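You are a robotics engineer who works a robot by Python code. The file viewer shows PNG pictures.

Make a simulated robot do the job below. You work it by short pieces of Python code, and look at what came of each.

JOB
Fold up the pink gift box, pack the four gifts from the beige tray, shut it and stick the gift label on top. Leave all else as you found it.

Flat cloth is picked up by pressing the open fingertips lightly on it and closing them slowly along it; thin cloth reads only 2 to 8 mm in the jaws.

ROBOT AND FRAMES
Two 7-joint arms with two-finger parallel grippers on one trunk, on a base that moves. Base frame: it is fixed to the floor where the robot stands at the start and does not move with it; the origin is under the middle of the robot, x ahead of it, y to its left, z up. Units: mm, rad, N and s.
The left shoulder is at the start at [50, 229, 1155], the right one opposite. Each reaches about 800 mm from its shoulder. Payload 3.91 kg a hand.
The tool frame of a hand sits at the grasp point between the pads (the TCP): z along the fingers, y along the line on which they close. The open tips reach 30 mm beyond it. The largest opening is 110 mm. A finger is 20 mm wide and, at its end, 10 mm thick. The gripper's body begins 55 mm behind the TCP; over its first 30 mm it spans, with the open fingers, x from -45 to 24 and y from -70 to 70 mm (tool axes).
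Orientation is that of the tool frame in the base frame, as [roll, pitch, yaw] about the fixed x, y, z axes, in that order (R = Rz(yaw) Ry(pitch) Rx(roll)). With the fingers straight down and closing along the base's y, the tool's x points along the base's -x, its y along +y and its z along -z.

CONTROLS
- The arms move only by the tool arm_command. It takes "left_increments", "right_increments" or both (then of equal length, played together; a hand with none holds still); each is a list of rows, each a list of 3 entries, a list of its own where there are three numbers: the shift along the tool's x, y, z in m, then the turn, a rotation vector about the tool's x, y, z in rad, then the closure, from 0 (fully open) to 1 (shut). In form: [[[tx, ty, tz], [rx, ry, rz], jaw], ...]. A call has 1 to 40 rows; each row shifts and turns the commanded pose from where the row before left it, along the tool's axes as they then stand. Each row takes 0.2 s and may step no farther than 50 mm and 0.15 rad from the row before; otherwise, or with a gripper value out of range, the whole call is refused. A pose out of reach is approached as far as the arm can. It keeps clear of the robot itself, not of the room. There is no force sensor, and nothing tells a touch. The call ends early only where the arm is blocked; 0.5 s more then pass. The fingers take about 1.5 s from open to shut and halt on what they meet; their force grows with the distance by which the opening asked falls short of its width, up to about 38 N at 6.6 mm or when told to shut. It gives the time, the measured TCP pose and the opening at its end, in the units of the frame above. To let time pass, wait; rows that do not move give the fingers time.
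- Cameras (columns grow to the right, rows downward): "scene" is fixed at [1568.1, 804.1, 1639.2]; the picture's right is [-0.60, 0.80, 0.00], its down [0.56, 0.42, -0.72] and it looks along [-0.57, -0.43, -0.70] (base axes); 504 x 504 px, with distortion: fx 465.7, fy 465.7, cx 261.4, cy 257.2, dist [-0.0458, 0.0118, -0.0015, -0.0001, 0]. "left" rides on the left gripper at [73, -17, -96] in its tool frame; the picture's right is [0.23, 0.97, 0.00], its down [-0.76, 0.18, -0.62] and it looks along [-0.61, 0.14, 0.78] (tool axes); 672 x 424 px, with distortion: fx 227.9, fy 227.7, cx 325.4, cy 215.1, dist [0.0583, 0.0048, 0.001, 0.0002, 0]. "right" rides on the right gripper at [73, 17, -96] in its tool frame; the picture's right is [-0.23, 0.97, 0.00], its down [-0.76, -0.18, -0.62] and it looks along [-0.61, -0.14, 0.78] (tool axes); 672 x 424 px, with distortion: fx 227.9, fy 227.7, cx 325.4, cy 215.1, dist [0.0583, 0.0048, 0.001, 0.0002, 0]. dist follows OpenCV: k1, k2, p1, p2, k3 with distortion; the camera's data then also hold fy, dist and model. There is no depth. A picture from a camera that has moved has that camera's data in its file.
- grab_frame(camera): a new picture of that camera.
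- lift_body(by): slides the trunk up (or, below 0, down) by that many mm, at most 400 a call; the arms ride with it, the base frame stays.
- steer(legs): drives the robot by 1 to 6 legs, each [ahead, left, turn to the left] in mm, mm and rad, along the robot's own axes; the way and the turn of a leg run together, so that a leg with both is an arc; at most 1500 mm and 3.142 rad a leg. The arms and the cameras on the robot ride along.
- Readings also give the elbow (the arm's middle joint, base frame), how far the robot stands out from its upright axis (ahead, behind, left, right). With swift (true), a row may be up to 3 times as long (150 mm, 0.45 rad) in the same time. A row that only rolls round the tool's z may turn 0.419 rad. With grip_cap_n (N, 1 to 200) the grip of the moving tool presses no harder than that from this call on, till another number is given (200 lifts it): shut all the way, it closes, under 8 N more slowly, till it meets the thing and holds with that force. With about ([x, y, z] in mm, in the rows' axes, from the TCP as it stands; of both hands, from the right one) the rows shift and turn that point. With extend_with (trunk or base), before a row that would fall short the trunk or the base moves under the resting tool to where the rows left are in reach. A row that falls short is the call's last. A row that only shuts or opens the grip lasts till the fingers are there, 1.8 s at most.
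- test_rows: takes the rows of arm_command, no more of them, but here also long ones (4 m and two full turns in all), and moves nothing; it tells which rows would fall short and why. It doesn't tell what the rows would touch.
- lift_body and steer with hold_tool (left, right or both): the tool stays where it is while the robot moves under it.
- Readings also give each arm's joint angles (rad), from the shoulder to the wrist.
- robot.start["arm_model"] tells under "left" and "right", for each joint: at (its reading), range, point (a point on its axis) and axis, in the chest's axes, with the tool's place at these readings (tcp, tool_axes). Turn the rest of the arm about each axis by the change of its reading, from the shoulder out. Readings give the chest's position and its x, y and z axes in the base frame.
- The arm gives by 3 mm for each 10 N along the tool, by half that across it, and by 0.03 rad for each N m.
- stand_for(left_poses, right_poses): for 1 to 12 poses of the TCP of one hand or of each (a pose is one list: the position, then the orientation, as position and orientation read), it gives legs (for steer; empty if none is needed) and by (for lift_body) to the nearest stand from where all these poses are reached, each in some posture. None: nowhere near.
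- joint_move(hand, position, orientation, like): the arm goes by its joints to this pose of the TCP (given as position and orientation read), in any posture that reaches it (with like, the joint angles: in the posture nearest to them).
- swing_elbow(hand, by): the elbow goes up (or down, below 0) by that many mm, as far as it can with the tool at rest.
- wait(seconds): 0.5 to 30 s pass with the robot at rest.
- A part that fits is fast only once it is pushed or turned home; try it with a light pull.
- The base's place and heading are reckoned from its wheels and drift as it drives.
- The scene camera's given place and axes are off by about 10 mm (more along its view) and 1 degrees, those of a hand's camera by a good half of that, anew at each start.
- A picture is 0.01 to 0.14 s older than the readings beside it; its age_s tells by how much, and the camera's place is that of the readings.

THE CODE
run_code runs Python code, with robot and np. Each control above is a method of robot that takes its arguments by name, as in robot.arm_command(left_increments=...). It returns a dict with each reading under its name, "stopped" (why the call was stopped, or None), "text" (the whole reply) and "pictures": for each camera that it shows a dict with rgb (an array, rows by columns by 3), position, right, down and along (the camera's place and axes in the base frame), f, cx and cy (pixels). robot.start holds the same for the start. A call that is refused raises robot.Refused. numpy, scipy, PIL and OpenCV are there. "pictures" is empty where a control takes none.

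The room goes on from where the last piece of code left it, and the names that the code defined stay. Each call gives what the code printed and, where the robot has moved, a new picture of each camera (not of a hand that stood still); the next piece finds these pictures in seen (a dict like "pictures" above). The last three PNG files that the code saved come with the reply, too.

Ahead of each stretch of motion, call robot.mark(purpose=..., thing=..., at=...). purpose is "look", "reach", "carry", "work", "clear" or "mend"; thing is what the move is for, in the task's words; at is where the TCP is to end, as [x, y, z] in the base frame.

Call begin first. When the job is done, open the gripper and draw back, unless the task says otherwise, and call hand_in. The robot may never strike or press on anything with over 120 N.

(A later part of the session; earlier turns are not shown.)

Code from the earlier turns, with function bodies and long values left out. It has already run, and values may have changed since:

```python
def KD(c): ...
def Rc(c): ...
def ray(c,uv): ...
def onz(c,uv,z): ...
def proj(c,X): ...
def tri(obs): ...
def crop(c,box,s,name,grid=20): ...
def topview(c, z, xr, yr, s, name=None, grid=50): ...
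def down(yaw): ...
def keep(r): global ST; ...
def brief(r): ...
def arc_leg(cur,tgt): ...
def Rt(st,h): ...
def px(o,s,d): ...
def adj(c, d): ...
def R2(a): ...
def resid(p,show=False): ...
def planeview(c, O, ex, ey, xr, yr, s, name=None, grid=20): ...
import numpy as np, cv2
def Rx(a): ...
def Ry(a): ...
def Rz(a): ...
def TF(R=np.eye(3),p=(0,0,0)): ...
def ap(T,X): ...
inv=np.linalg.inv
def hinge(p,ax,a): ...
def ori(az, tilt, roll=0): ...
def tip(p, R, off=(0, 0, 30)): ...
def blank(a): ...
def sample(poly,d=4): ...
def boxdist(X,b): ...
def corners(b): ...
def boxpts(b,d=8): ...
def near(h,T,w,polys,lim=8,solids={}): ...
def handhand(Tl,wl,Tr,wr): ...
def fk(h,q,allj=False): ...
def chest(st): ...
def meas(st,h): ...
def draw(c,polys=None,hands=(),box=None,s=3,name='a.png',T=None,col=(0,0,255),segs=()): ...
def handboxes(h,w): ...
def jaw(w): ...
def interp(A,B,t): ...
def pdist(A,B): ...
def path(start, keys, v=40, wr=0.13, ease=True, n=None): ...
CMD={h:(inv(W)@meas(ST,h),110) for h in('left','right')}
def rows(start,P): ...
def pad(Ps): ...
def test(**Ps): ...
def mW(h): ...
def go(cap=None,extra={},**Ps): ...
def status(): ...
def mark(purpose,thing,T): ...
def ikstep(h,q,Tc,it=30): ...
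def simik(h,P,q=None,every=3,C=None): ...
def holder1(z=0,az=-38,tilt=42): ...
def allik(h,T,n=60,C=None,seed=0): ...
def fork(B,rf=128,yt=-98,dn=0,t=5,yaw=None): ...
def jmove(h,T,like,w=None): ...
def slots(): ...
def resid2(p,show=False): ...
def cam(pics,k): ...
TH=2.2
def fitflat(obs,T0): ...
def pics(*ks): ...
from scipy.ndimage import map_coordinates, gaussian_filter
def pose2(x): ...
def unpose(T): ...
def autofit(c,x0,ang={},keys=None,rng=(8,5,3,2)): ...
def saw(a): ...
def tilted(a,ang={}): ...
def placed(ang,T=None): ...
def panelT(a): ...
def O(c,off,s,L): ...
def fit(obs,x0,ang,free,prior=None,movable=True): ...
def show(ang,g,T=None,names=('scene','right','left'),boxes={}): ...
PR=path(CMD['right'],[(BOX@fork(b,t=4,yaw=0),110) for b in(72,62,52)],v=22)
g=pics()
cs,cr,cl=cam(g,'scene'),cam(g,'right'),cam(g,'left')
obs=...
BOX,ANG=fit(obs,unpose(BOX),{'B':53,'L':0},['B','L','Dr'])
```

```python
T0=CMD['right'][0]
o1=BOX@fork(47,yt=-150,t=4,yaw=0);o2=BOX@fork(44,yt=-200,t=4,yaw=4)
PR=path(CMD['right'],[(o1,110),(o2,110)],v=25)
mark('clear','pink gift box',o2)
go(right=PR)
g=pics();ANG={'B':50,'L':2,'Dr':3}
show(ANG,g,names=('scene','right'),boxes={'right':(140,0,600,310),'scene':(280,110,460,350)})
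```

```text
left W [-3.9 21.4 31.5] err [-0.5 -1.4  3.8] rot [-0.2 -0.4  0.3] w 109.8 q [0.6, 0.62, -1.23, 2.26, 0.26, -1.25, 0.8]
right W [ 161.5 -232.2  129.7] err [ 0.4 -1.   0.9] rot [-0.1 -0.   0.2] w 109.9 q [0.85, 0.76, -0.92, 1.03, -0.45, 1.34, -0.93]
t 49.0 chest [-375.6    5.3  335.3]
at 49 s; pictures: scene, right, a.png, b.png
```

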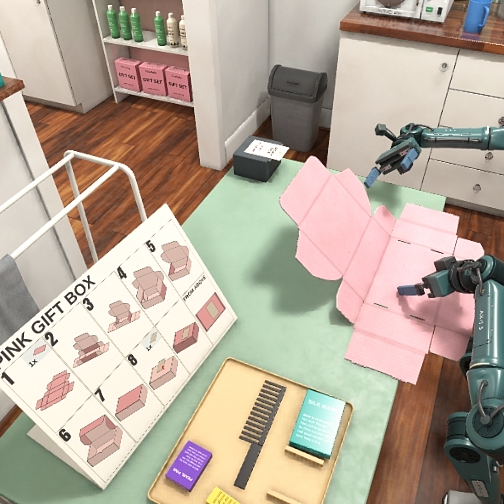

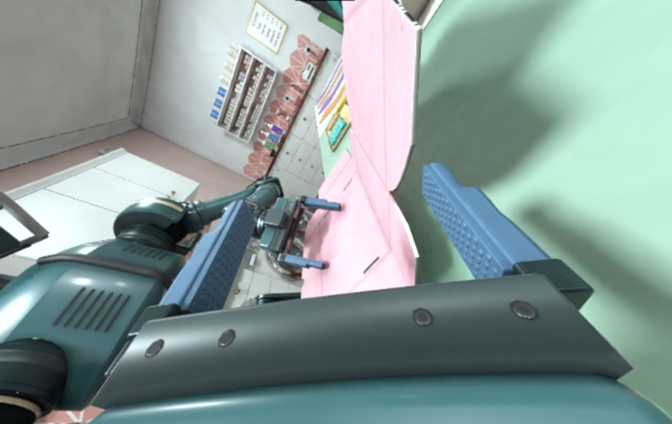

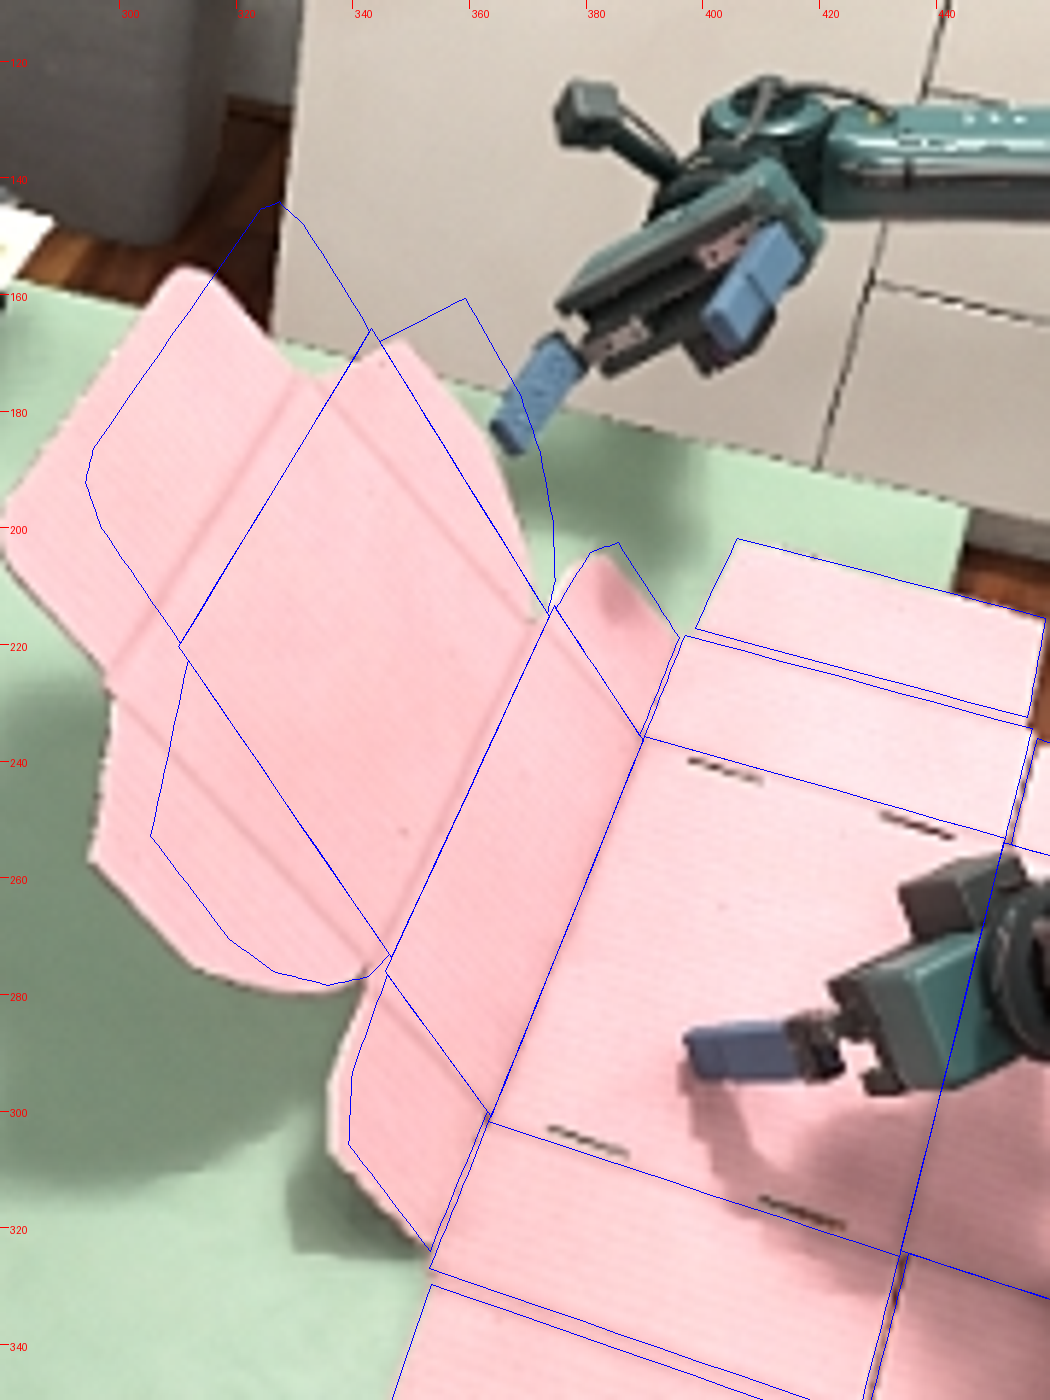

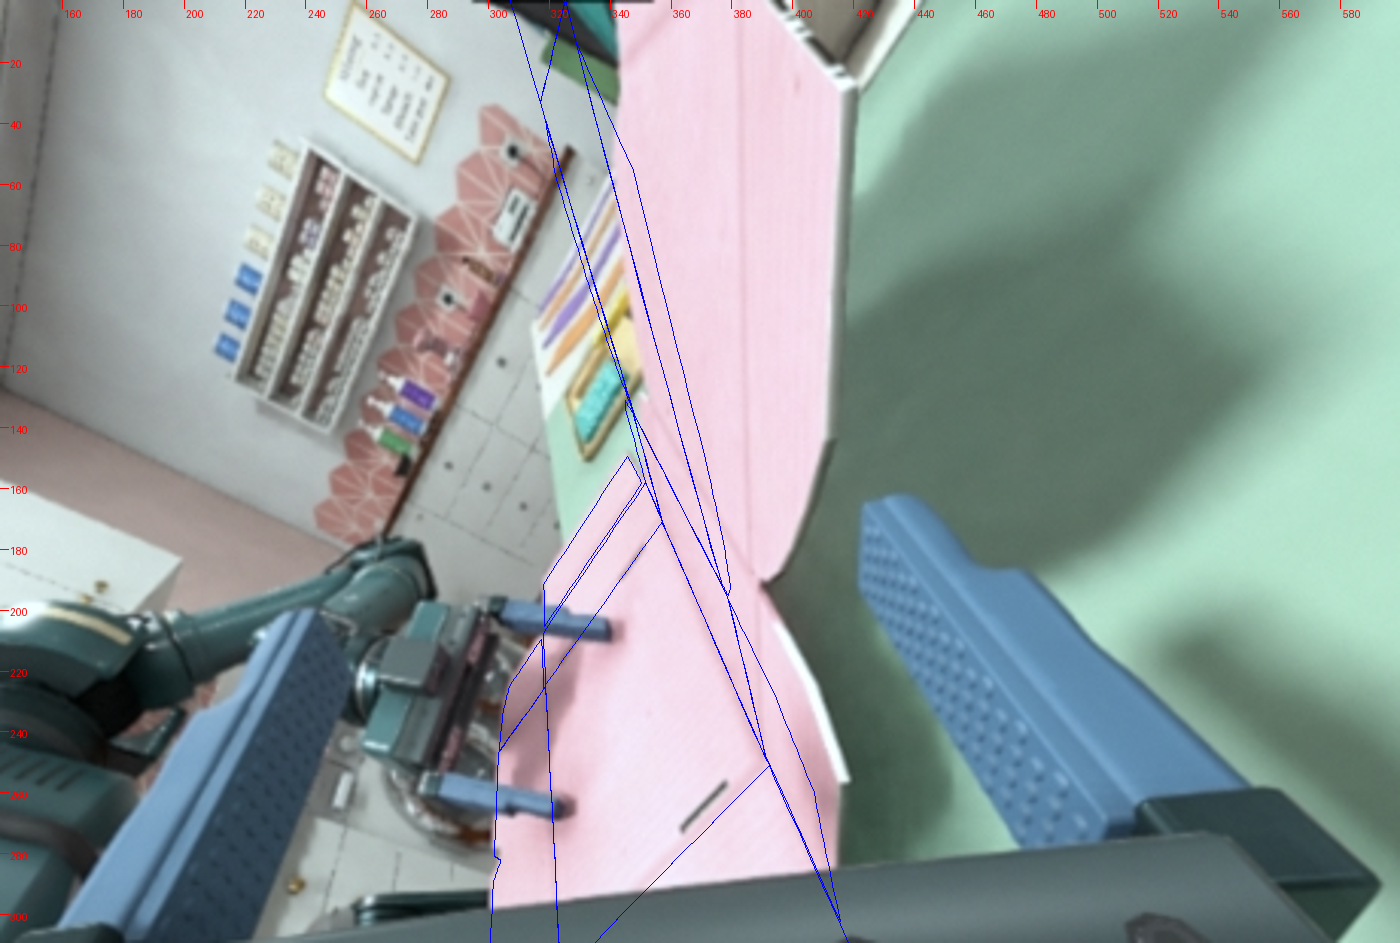

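```python
cs,cr=cam(g,'scene'),cam(g,'right')
obs=O(cs,(280,110),1400/240,[('base',(57.8,116.8),(548,1128)),('base',(-57.8,116.8),(844,1226)),('base',(57.8,-116.8),(690,760)),('base',(-57.8,-116.8),(954,837)),('Dl',(281,184),(88,858)),('Dr',(281,-184),(400,337)),('L',(158,112),(366,965)),('L',(311.5,111),(108,672))])
obs+=O(cr,(140,0),1400/460,[('B',(157.5,-112,TH),(762,582)),('Dr',(281,-184,TH),(840,92)),('eBr',(138.6,-194.5,TH),(836,783)),('base',(57.8,-116.8),(727,783)),('base',(25.6,-116.8),(681,831))])
BOX,ANG=fit(obs,unpose(BOX),{'B':44,'L':0},['B','L','Dr'])
def tipcorners(w,which='both',zs=(30,)):
    ys={'both':(-w/2-10,w/2+10),'+':(w/2,w/2+10),'-':(-w/2-10,-w/2)}[which]
    return np.array([[x,y,z] for x in(-10,10) for y in ys for z in zs],float)
def touch(Tp,xy,R,w=0,which='both',gap=0,side=-1):
    # fingertip (orientation R, box frame) against the outer (side=-1) face of a panel with transform Tp at flat point xy
    n=Tp[:3,2]*side;pt=ap(Tp,[xy[0],xy[1],TH/2])+n*(TH/2+gap);C=tipcorners(w,which);c=C.mean(0)
    d=((C-c)@R.T@n).min();return tip(pt-n*d,R,c)
def pushB(B,rf=102,yt=-102,gap=0):
    p=np.interp(B,[40,100,140,165,180],[8,6,12,26,30]);az=np.interp(B,[40,80,130],[84,90,98])
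    return touch(panelT({'B':B})['B'],(79+rf,yt),ori(az,90-p,180),gap=gap)
TAB={'table':((0,-360,-30),(620,900,0))}
HLp=tip((17,246,TH),ori(-90,6),(10,0,30))
for B in(44,60,80,100,120,140,155,165,175):
    pl=placed({'B':B});print(B,near('right',BOX@pushB(B),0,pl,4,TAB),near('left',BOX@HLp,80,{k:v for k,v in pl.items() if k not in('Il',)},15))
print(ap(BOX@HLp,[(10,45,30),(10,-45,30)]))
```

```text
pose [35.8  0.1 -1.5] {'B': 41.9, 'L': 1.9, 'Dr': -1.9} 
res [-0.9  0.6 -0.4  0.7 -0.4  0.2 -0.3  0.   0.   0.4  0.4 -0.8 -0.2  0.4  0.5  0.6 -4.2 -2.   0.2  0.5  0.8  0.1  0.8  0.8  0.8  0.6]
44 {'f-t:L': 0.0, 'body:eBr': 2.3, 'f+r:Dr': -1.0, 'f+c:Dr': 1.5, 'f-t:Dr': -1.3, 'f-r:Dr': -7.5} {}
60 {'f-t:L': 0.3, 'f+r:Dr': 2.8, 'f+c:Dr': 1.4, 'f-t:Dr': -0.6, 'f-r:Dr': -6.3, 'f-c:Dr': 1.3} {}
80 {'f-t:L': 0.9, 'f-t:Dr': 0.7, 'f-r:Dr': -4.3, 'f-c:Dr': 0.1} {}
100 {'f-t:L': 1.2, 'f-t:Dr': 1.8, 'f-r:Dr': -1.2} {}
120 {'f-t:L': 1.3, 'f-t:Dr': 2.4, 'f-r:Dr': 1.7} {}
140 {'f-t:L': 1.8, 'f-t:Dr': 2.8} {}
155 {'f-t:L': 1.5, 'f-t:Dr': 2.9} {}
165 {'f-t:L': 1.7, 'f-t:Dr': 2.9} {}
175 {'f+t:L': 2.6, 'f-t:L': 1.1, 'f-t:Dr': 2.9} {}
[[104.3 244.4   2.2]
 [ 14.3 246.8   2.2]]
at 49 s; pictures: none, as the robot has not moved
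```

```python
Ha=CMD['left'][0];Hn=BOX@HLp
PL=path(CMD['left'],[(TF(p=(0,5,25))@Ha,110,14),(TF(p=(0,-10,25))@Hn,80,45),(TF(p=(0,0,6))@Hn,80,20),(TF(p=(0,0,-7))@Hn,80,7)])
PR=path(CMD['right'],[(BOX@pushB(44,yt=-200,gap=20),0),(BOX@pushB(44,gap=16),0,30)])
n=max(len(PL),len(PR));PR=[CMD['right']]*(n-len(PR))+PR
PF=path(PR[-1],[(BOX@pushB(b),0) for b in range(50,151,10)],v=17)
test(left=PL,right=PR+PF[2::3])
mark('reach','pink gift box',PR[-1][0])
go(left=PL,right=PR)
g=pics();show(ANG,g,names=('scene','right'),boxes={'scene':(280,110,504,400)})
```

```text
every row is in reach
left W [ 59.  241.4  34.3] err [-0.1  2.6  8.2] rot [ 0.8 -0.1  0.3] w 80.0 q [1.02, 0.99, -1.25, 1.86, 1.31, -1.45, -0.73]
right W [ 203.6 -143.8   55.7] err [ 0.2 -7.9  2. ] rot [-0.6  0.2  1. ] w 0.1 q [0.91, 0.43, -0.91, 0.71, -0.73, 1.31, -1.78]
t 52.8 chest [-376.5    2.9  335.7]
at 53 s; pictures: scene, right, left, a.png, b.png
```

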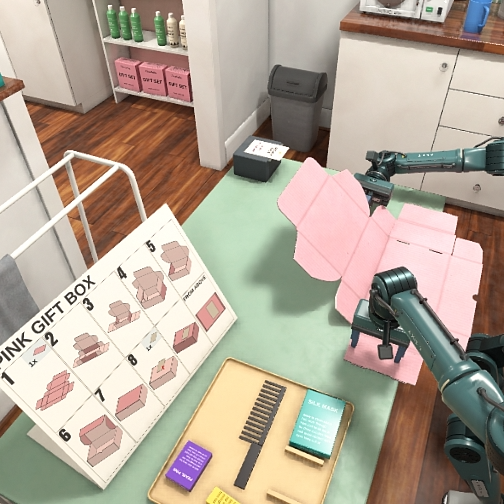

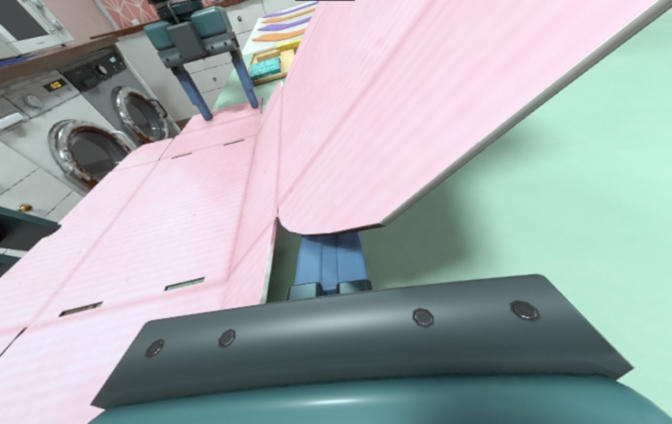

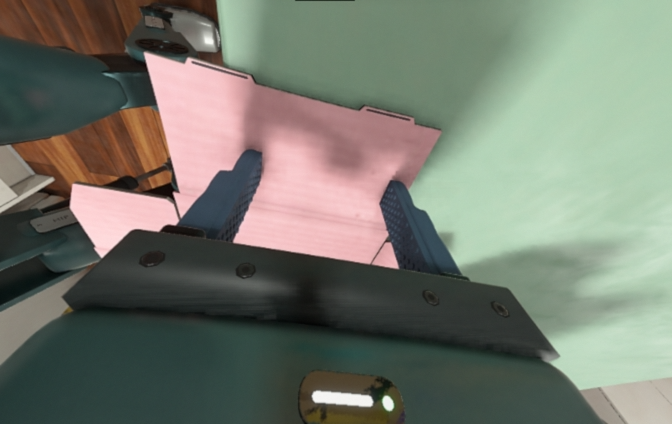

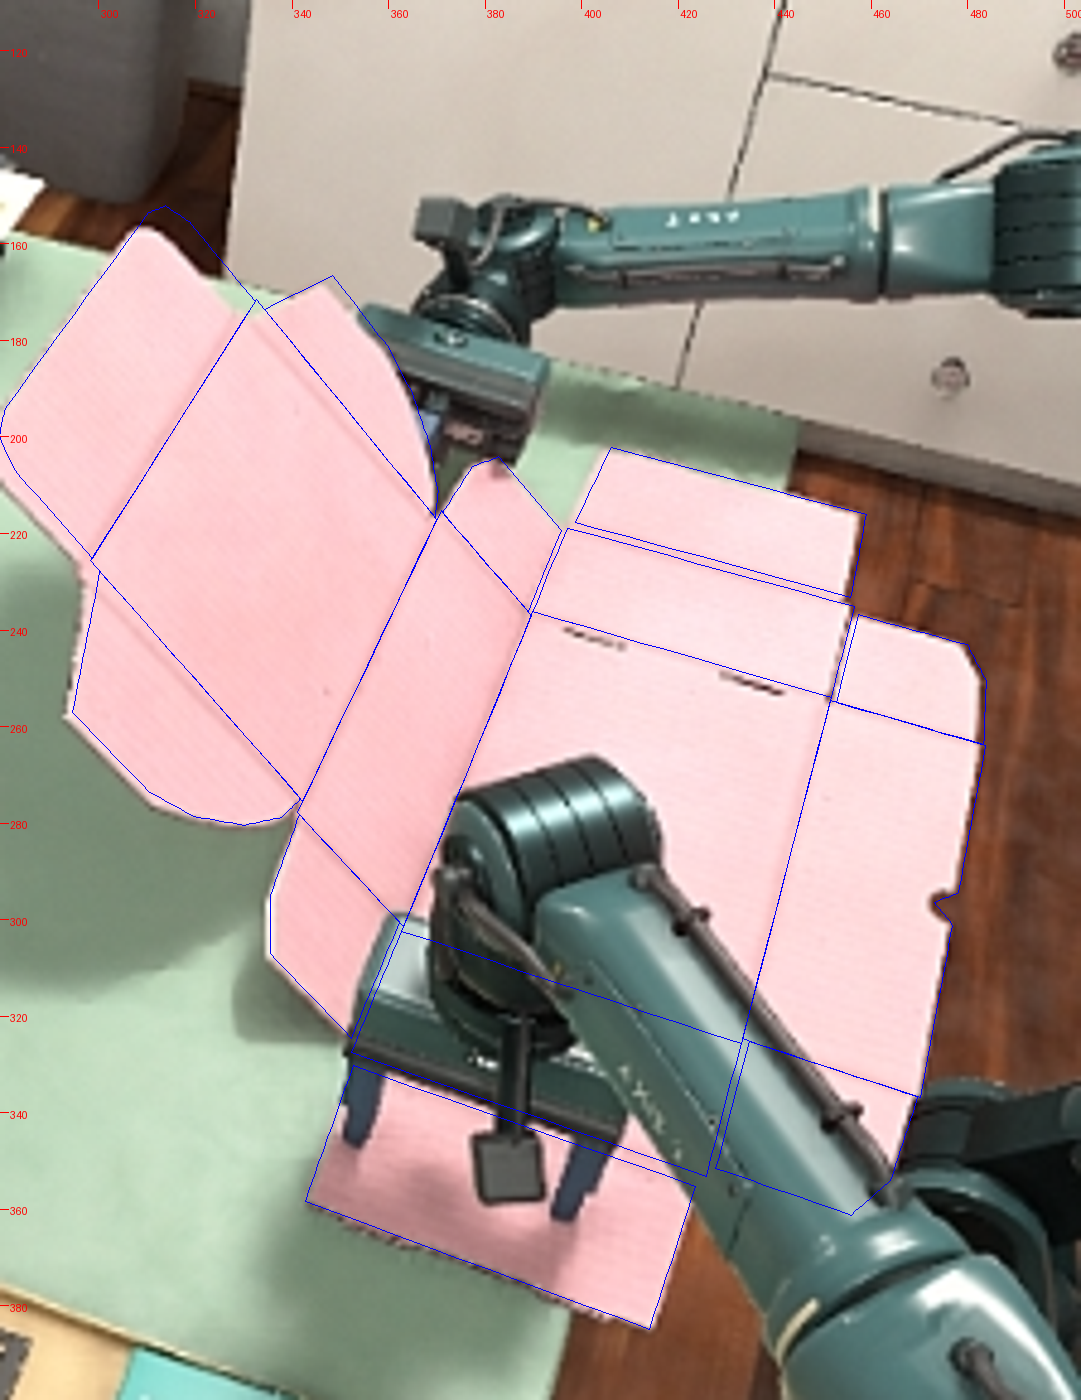

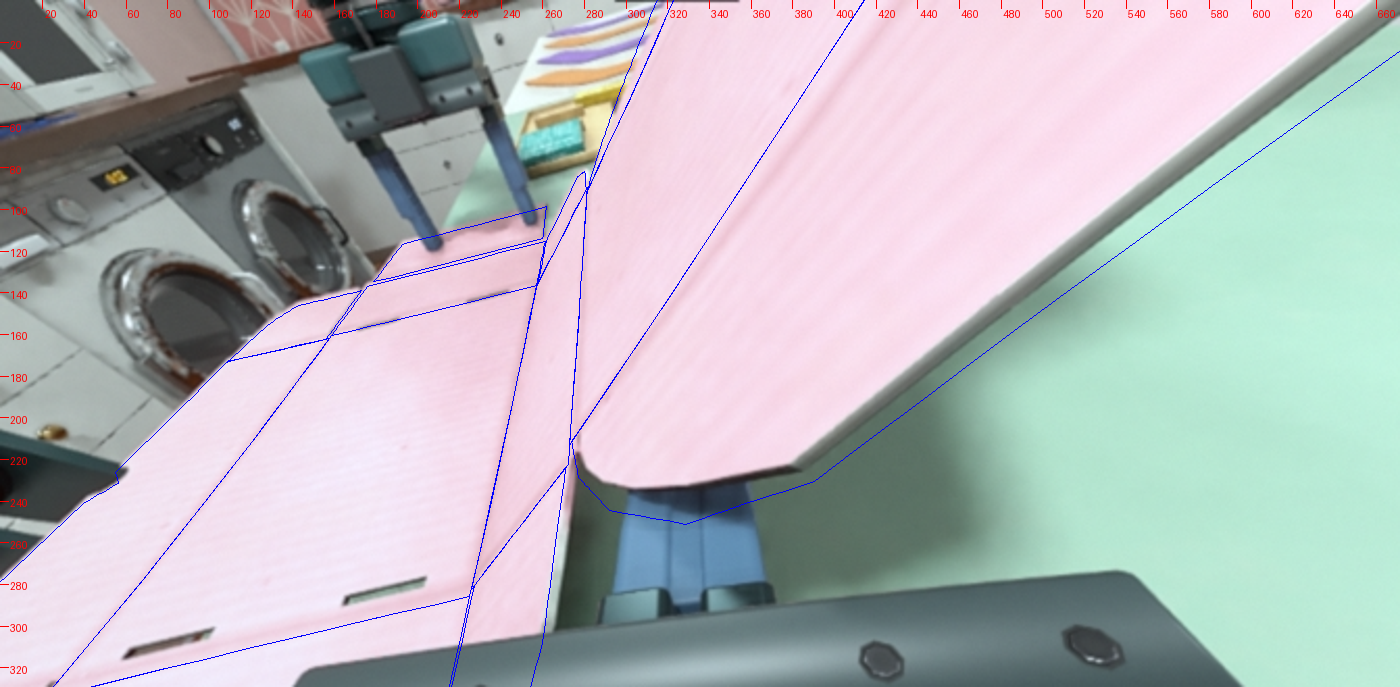

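```python
print(near('right',mW('right'),0,placed(ANG),8,TAB))
def pushB(B,rf=None,yt=-105,gap=0):
    rf=np.interp(B,[40,70,100],[118,112,102]) if rf is None else rf
    p=np.interp(B,[40,100,140,165,180],[4,4,12,26,30]);az=np.interp(B,[40,80,130],[86,91,98])
    return touch(panelT({'B':B})['B'],(79+rf,yt),ori(az,90-p,180),gap=gap)
for B in(44,50,60,70,80,90,100,120,140,155,165,175):
    pl=placed({'B':B});print(B,{k:v for k,v in near('right',BOX@pushB(B),0,pl,9,TAB).items() if k[0]!='f' or k[2]=='c'})
PF=path(CMD['right'],[(BOX@pushB(b),0) for b in range(50,151,10)],v=17)
test(right=PF)
```

```text
{'body:eBr': -0.8, 'f-r:Dr': 1.0}
44 {'body:eBr': 7.3, 'f+c:Dr': 0.1, 'f-c:Dr': -0.1, 'body:Dr': 7.9}
50 {'f+c:Dr': 1.3, 'f-c:Dr': -0.2, 'body:Dr': 8.5}
60 {'f+c:Dr': 4.3, 'f-c:Dr': 0.0}
70 {'f+c:Dr': 7.6, 'f-c:Dr': 0.2}
80 {'f-c:Dr': 1.4}
90 {'f-c:Dr': 2.2}
100 {'f-c:Dr': 6.5}
120 {'body:Dr': 8.5}
140 {}
155 {}
165 {}
175 {}
every row is in reach
at 53 s; pictures: scene
```

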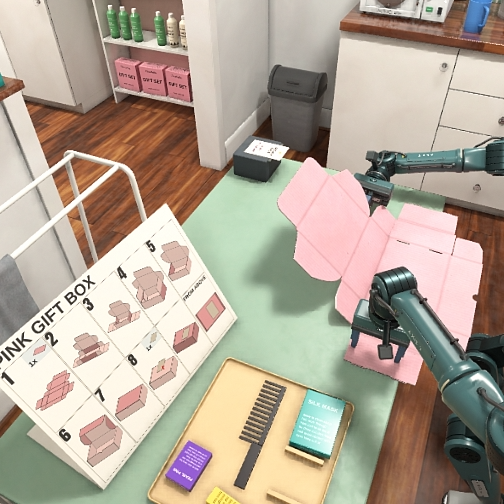

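```python
def check(h,P,polys,lim=3,solids=TAB,every=1,skip=()):
    for i,(T,w) in enumerate(P):
        if i%every==0 or i==len(P)-1:
            pl=polys(i) if callable(polys) else polys
            r={k:v for k,v in near(h,T,w,pl,lim,solids).items() if not any(s in k for s in skip)}
            if r: print(i,T[:3,3],r)
PF=path(CMD['right'],[(TF(p=(2,-13,4))@CMD['right'][0],0,12)]+[(BOX@pushB(b),0) for b in range(50,151,10)],v=18)
mark('work','pink gift box',PF[-1][0])
go(right=PF)
g=pics();ANG={'B':147,'L':3,'Dr':3};show(ANG,g,boxes={'scene':(280,110,504,400)})
```

```text
left W [ 59.2 238.1  32.8] err [ 0.1 -0.7  6.7] rot [ 0.2 -0.2 -0.8] w 79.8 q [1.02, 0.99, -1.25, 1.86, 1.32, -1.44, -0.75]
right W [  34.1 -134.3   77.5] err [ 0.1 -1.1  4.1] rot [ 0.8 -0.5 -0.4] w 0.1 q [0.66, 0.89, -0.96, 1.64, -0.81, 1.08, -1.56]
t 56.1 chest [-376.3    4.6  336.1]
at 56 s; pictures: scene, right, a.png, b.png, c.png
```

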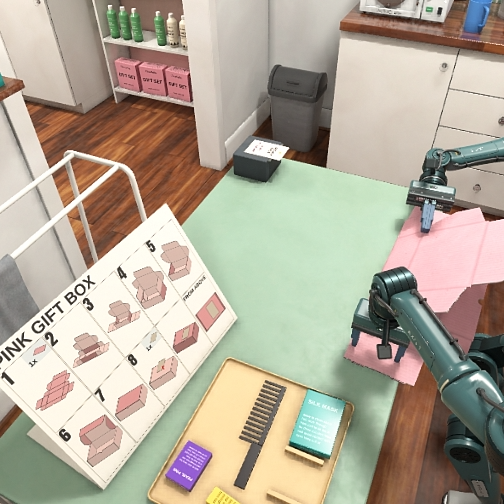

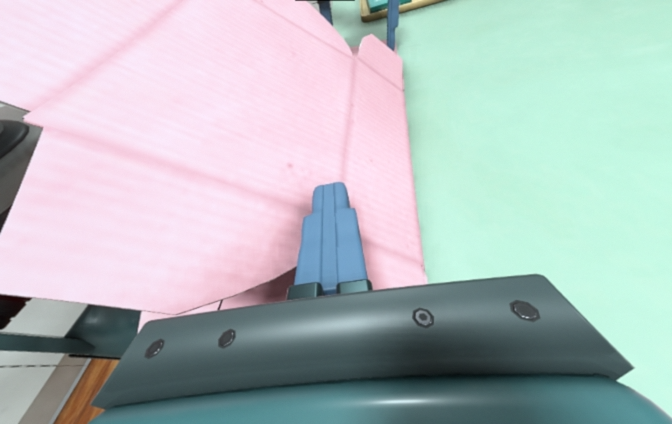

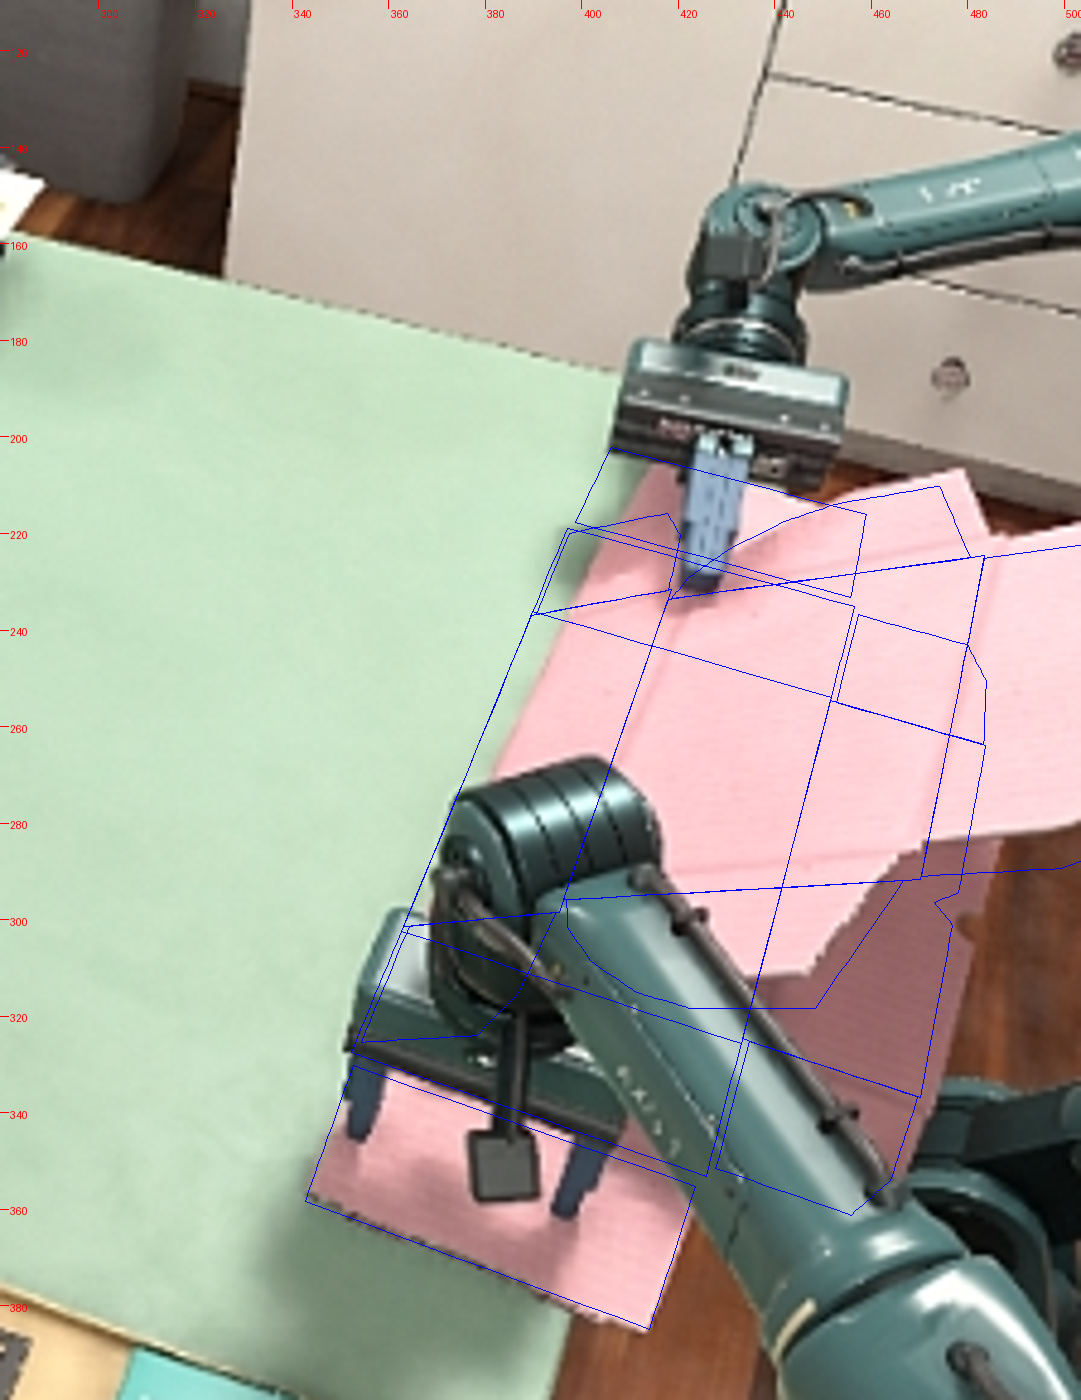

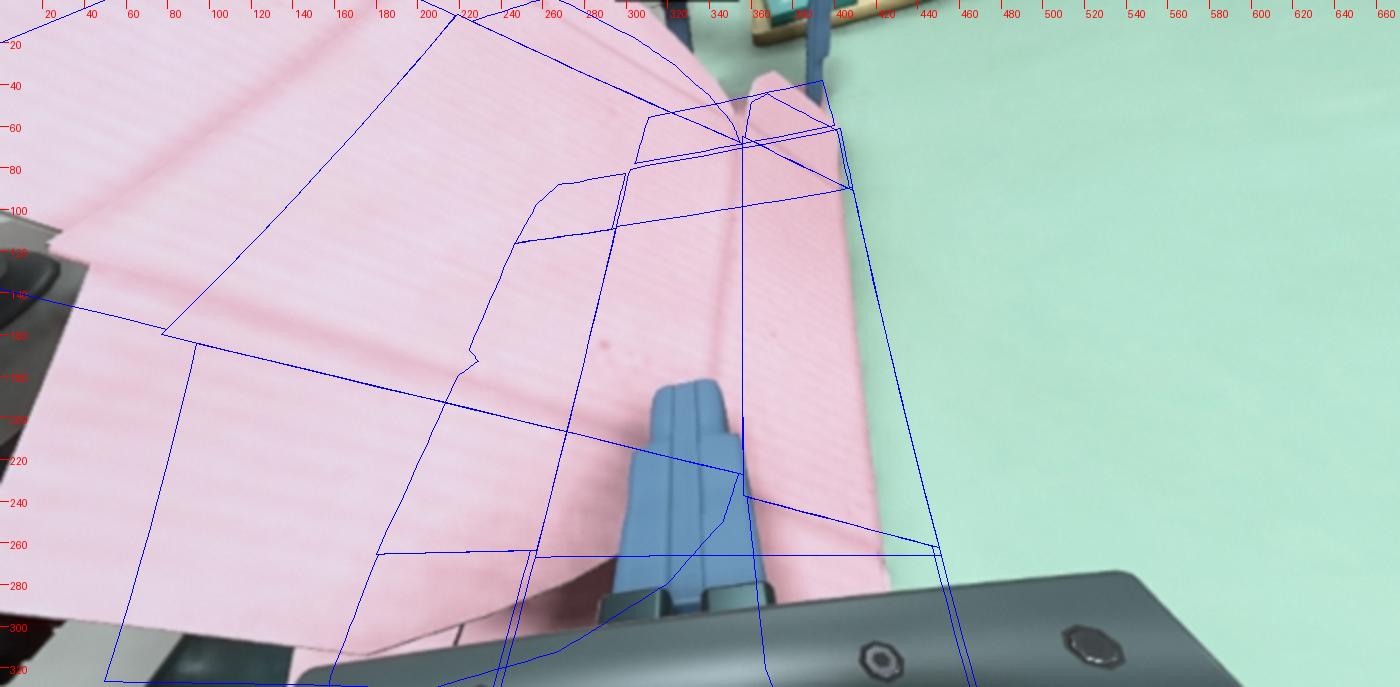

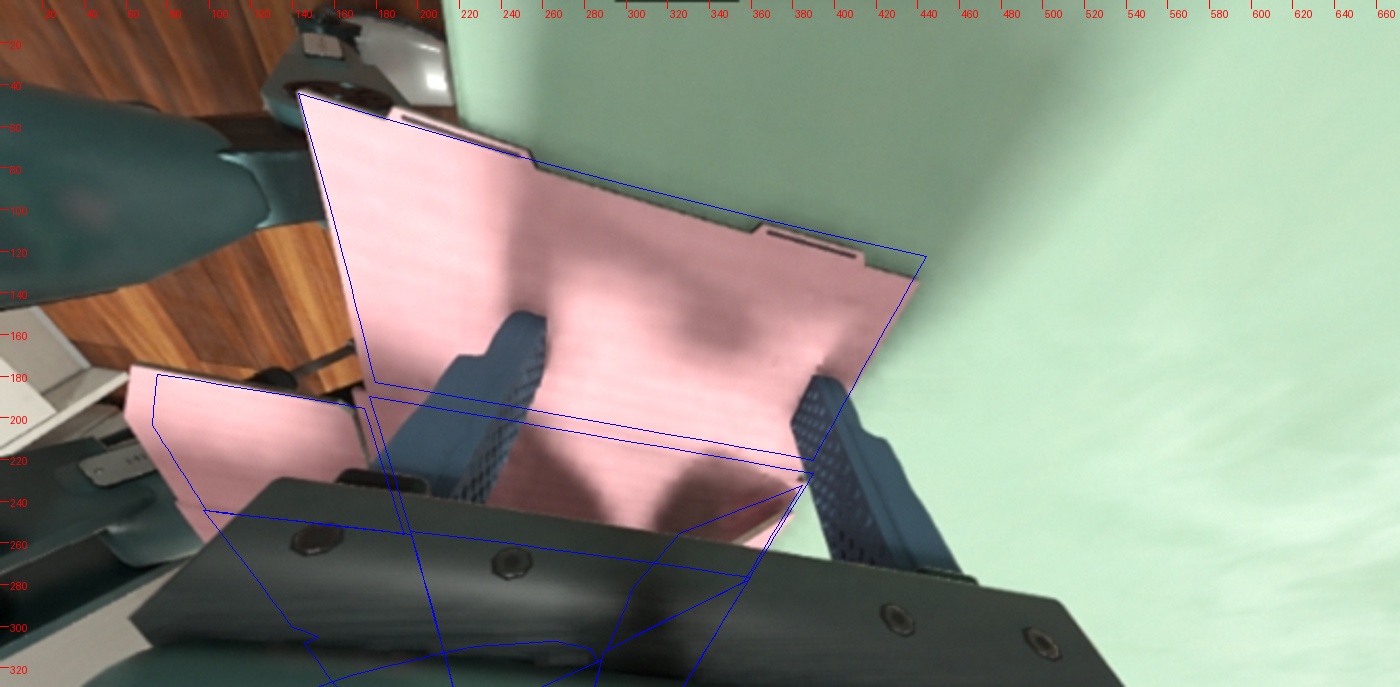

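```python
cs,cr,cl=cam(g,'scene'),cam(g,'right'),cam(g,'left');s1=1400/672
obs=O(cs,(280,110),1400/290,[('Dr',(281,-184),(962,467)),('L',(305,-112),(986,533)),('Dl',(281,184),(806,972)),('L',(305,112),(897,853)),('Ir',(73,-283),(650,465)),('Il',(73,283),(306,1193)),('Il',(-73,283),(648,1330))])
obs+=O(cr,(0,0),s1,[('B',(157.5,112,0),(738,112)),('L',(311.5,-110,0),(48,243)),('L',(305,-112,0),(90,263)),('eBl',(138.6,194.5,0),(772,70))])
obs+=O(cl,(0,0),s1,[('Il',(-73,283,TH),(299,90)),('Il',(73,283,TH),(918,280)),('eFl',(-138.6,194.5,TH),(131,366))])
BOX,ANG=fit(obs,unpose(BOX),{'B':147,'L':3},['B','L','Dr','Dl'])
print(near('right',mW('right'),0,placed(ANG),8,TAB));print(ap(inv(BOX@panelT(ANG)['L'])@mW('right'),tipcorners(0)))
show(ANG,g,names=('scene','right'),boxes={'scene':(280,110,504,400)})
```

```text
pose [23.2 -1.2 -4.2] {'B': 134.4, 'L': 13.0, 'Dr': 4.0, 'Dl': -0.6} 
res [ 0.8 -0.2  0.7 -0.1 -1.1  0.3  0.4 -0.8  1.3 -2.   0.6 -0.6 -0.1  0.   5.1  1.7  2.1 -0.2 -0.3 -0.3  1.9  2.2 -0.9  0.2 -1.1  0.2  0.8 -2. ]
{'f+t:B': 2.3, 'f-t:B': 7.9, 'f+t:L': -1.0, 'f-t:L': -4.1, 'f+t:eBr': 7.4, 'f+t:Dr': -0.3, 'f+r:Dr': 7.2, 'f-t:Dr': -3.8, 'f-r:Dr': 0.4}
[[ 173.6 -108.3    9.1]
 [ 157.1 -104.7   -1.7]
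 [ 184.9 -102.6   -6.4]
 [ 168.5  -99.1  -17.2]]
at 56 s; pictures: a.png, b.png
```

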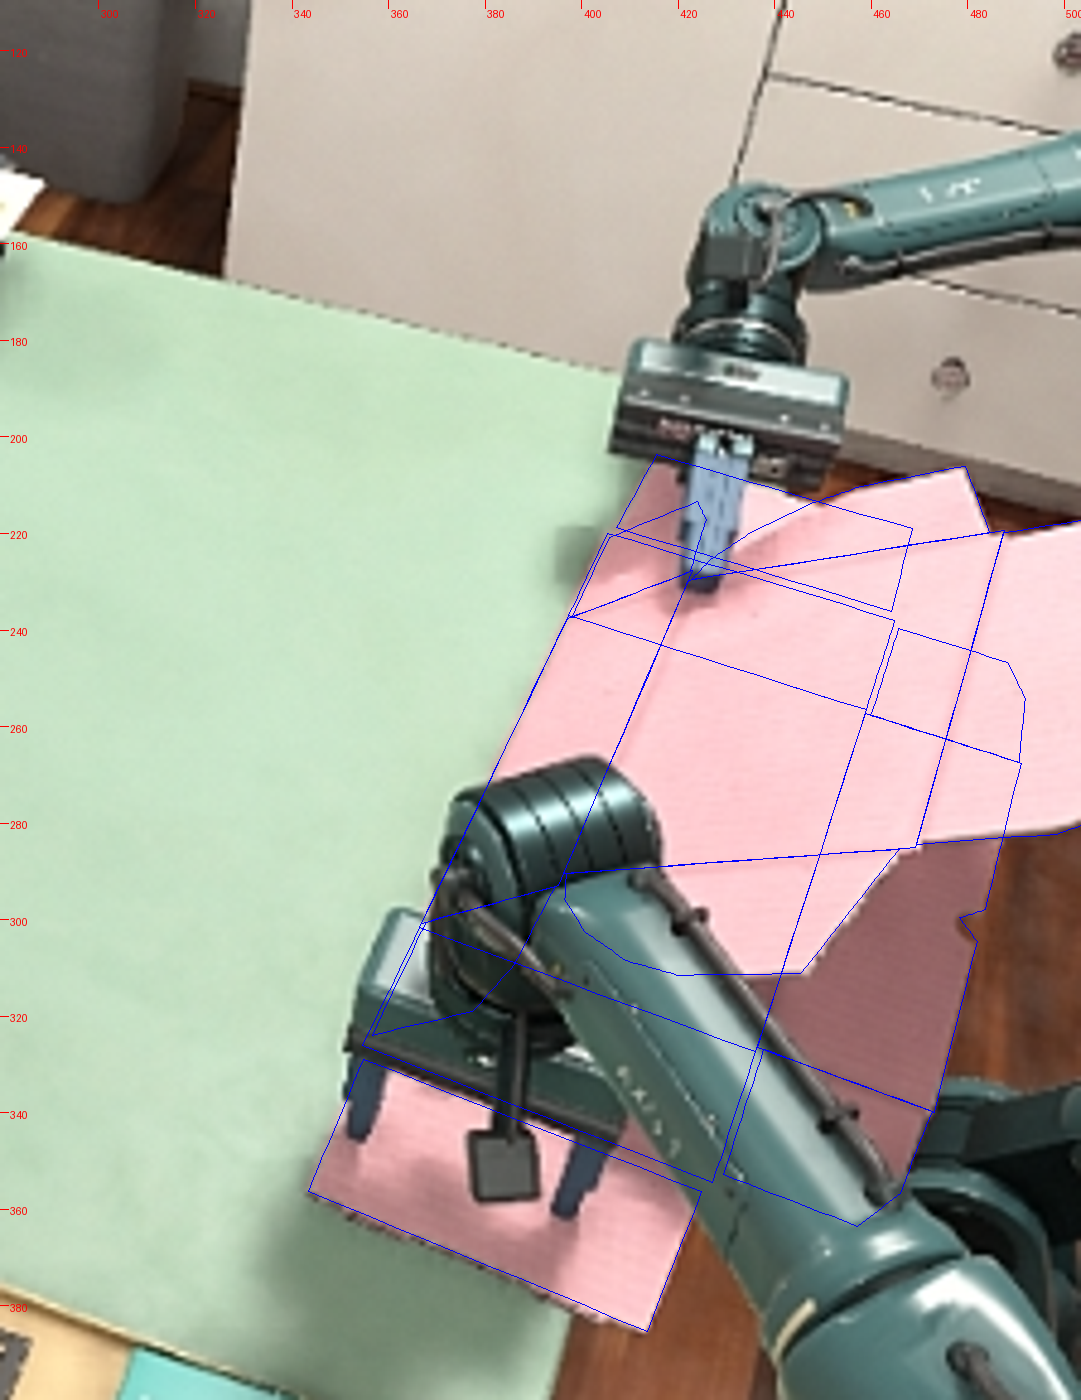

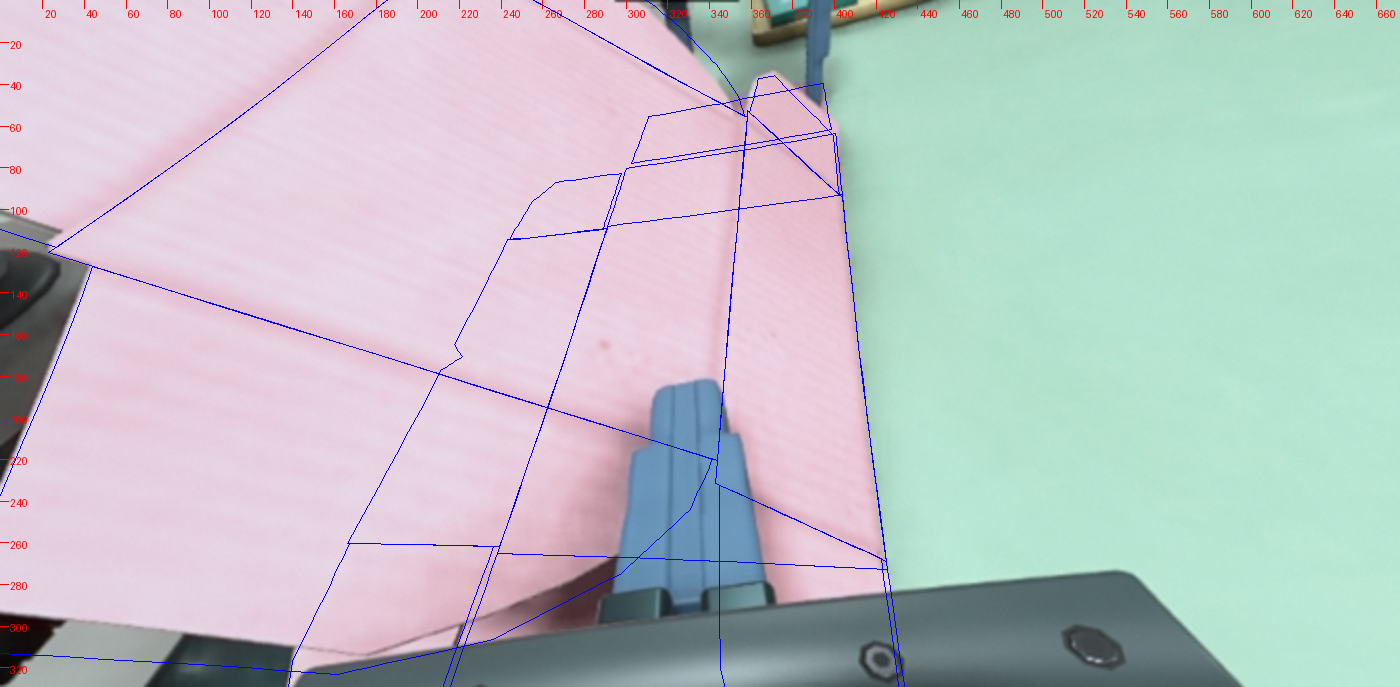

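```python
def enh(rgb,lo=1,hi=99):
    f=rgb.astype(float);gch=f[...,1];b=gaussian_filter(gch,12);o=np.clip(128+(gch-b)*6,0,255)
    return np.repeat(o[...,None],3,2).astype('u1')
crop(enh(g['right']['rgb']),(240,0,460,320),4.4,'a.png')
crop(g['right'],(280,0,440,130),8,'b.png')
crop(g['scene'],(370,190,504,330),9,'c.png');
```

```text
at 56 s; pictures: a.png, b.png, c.png
```

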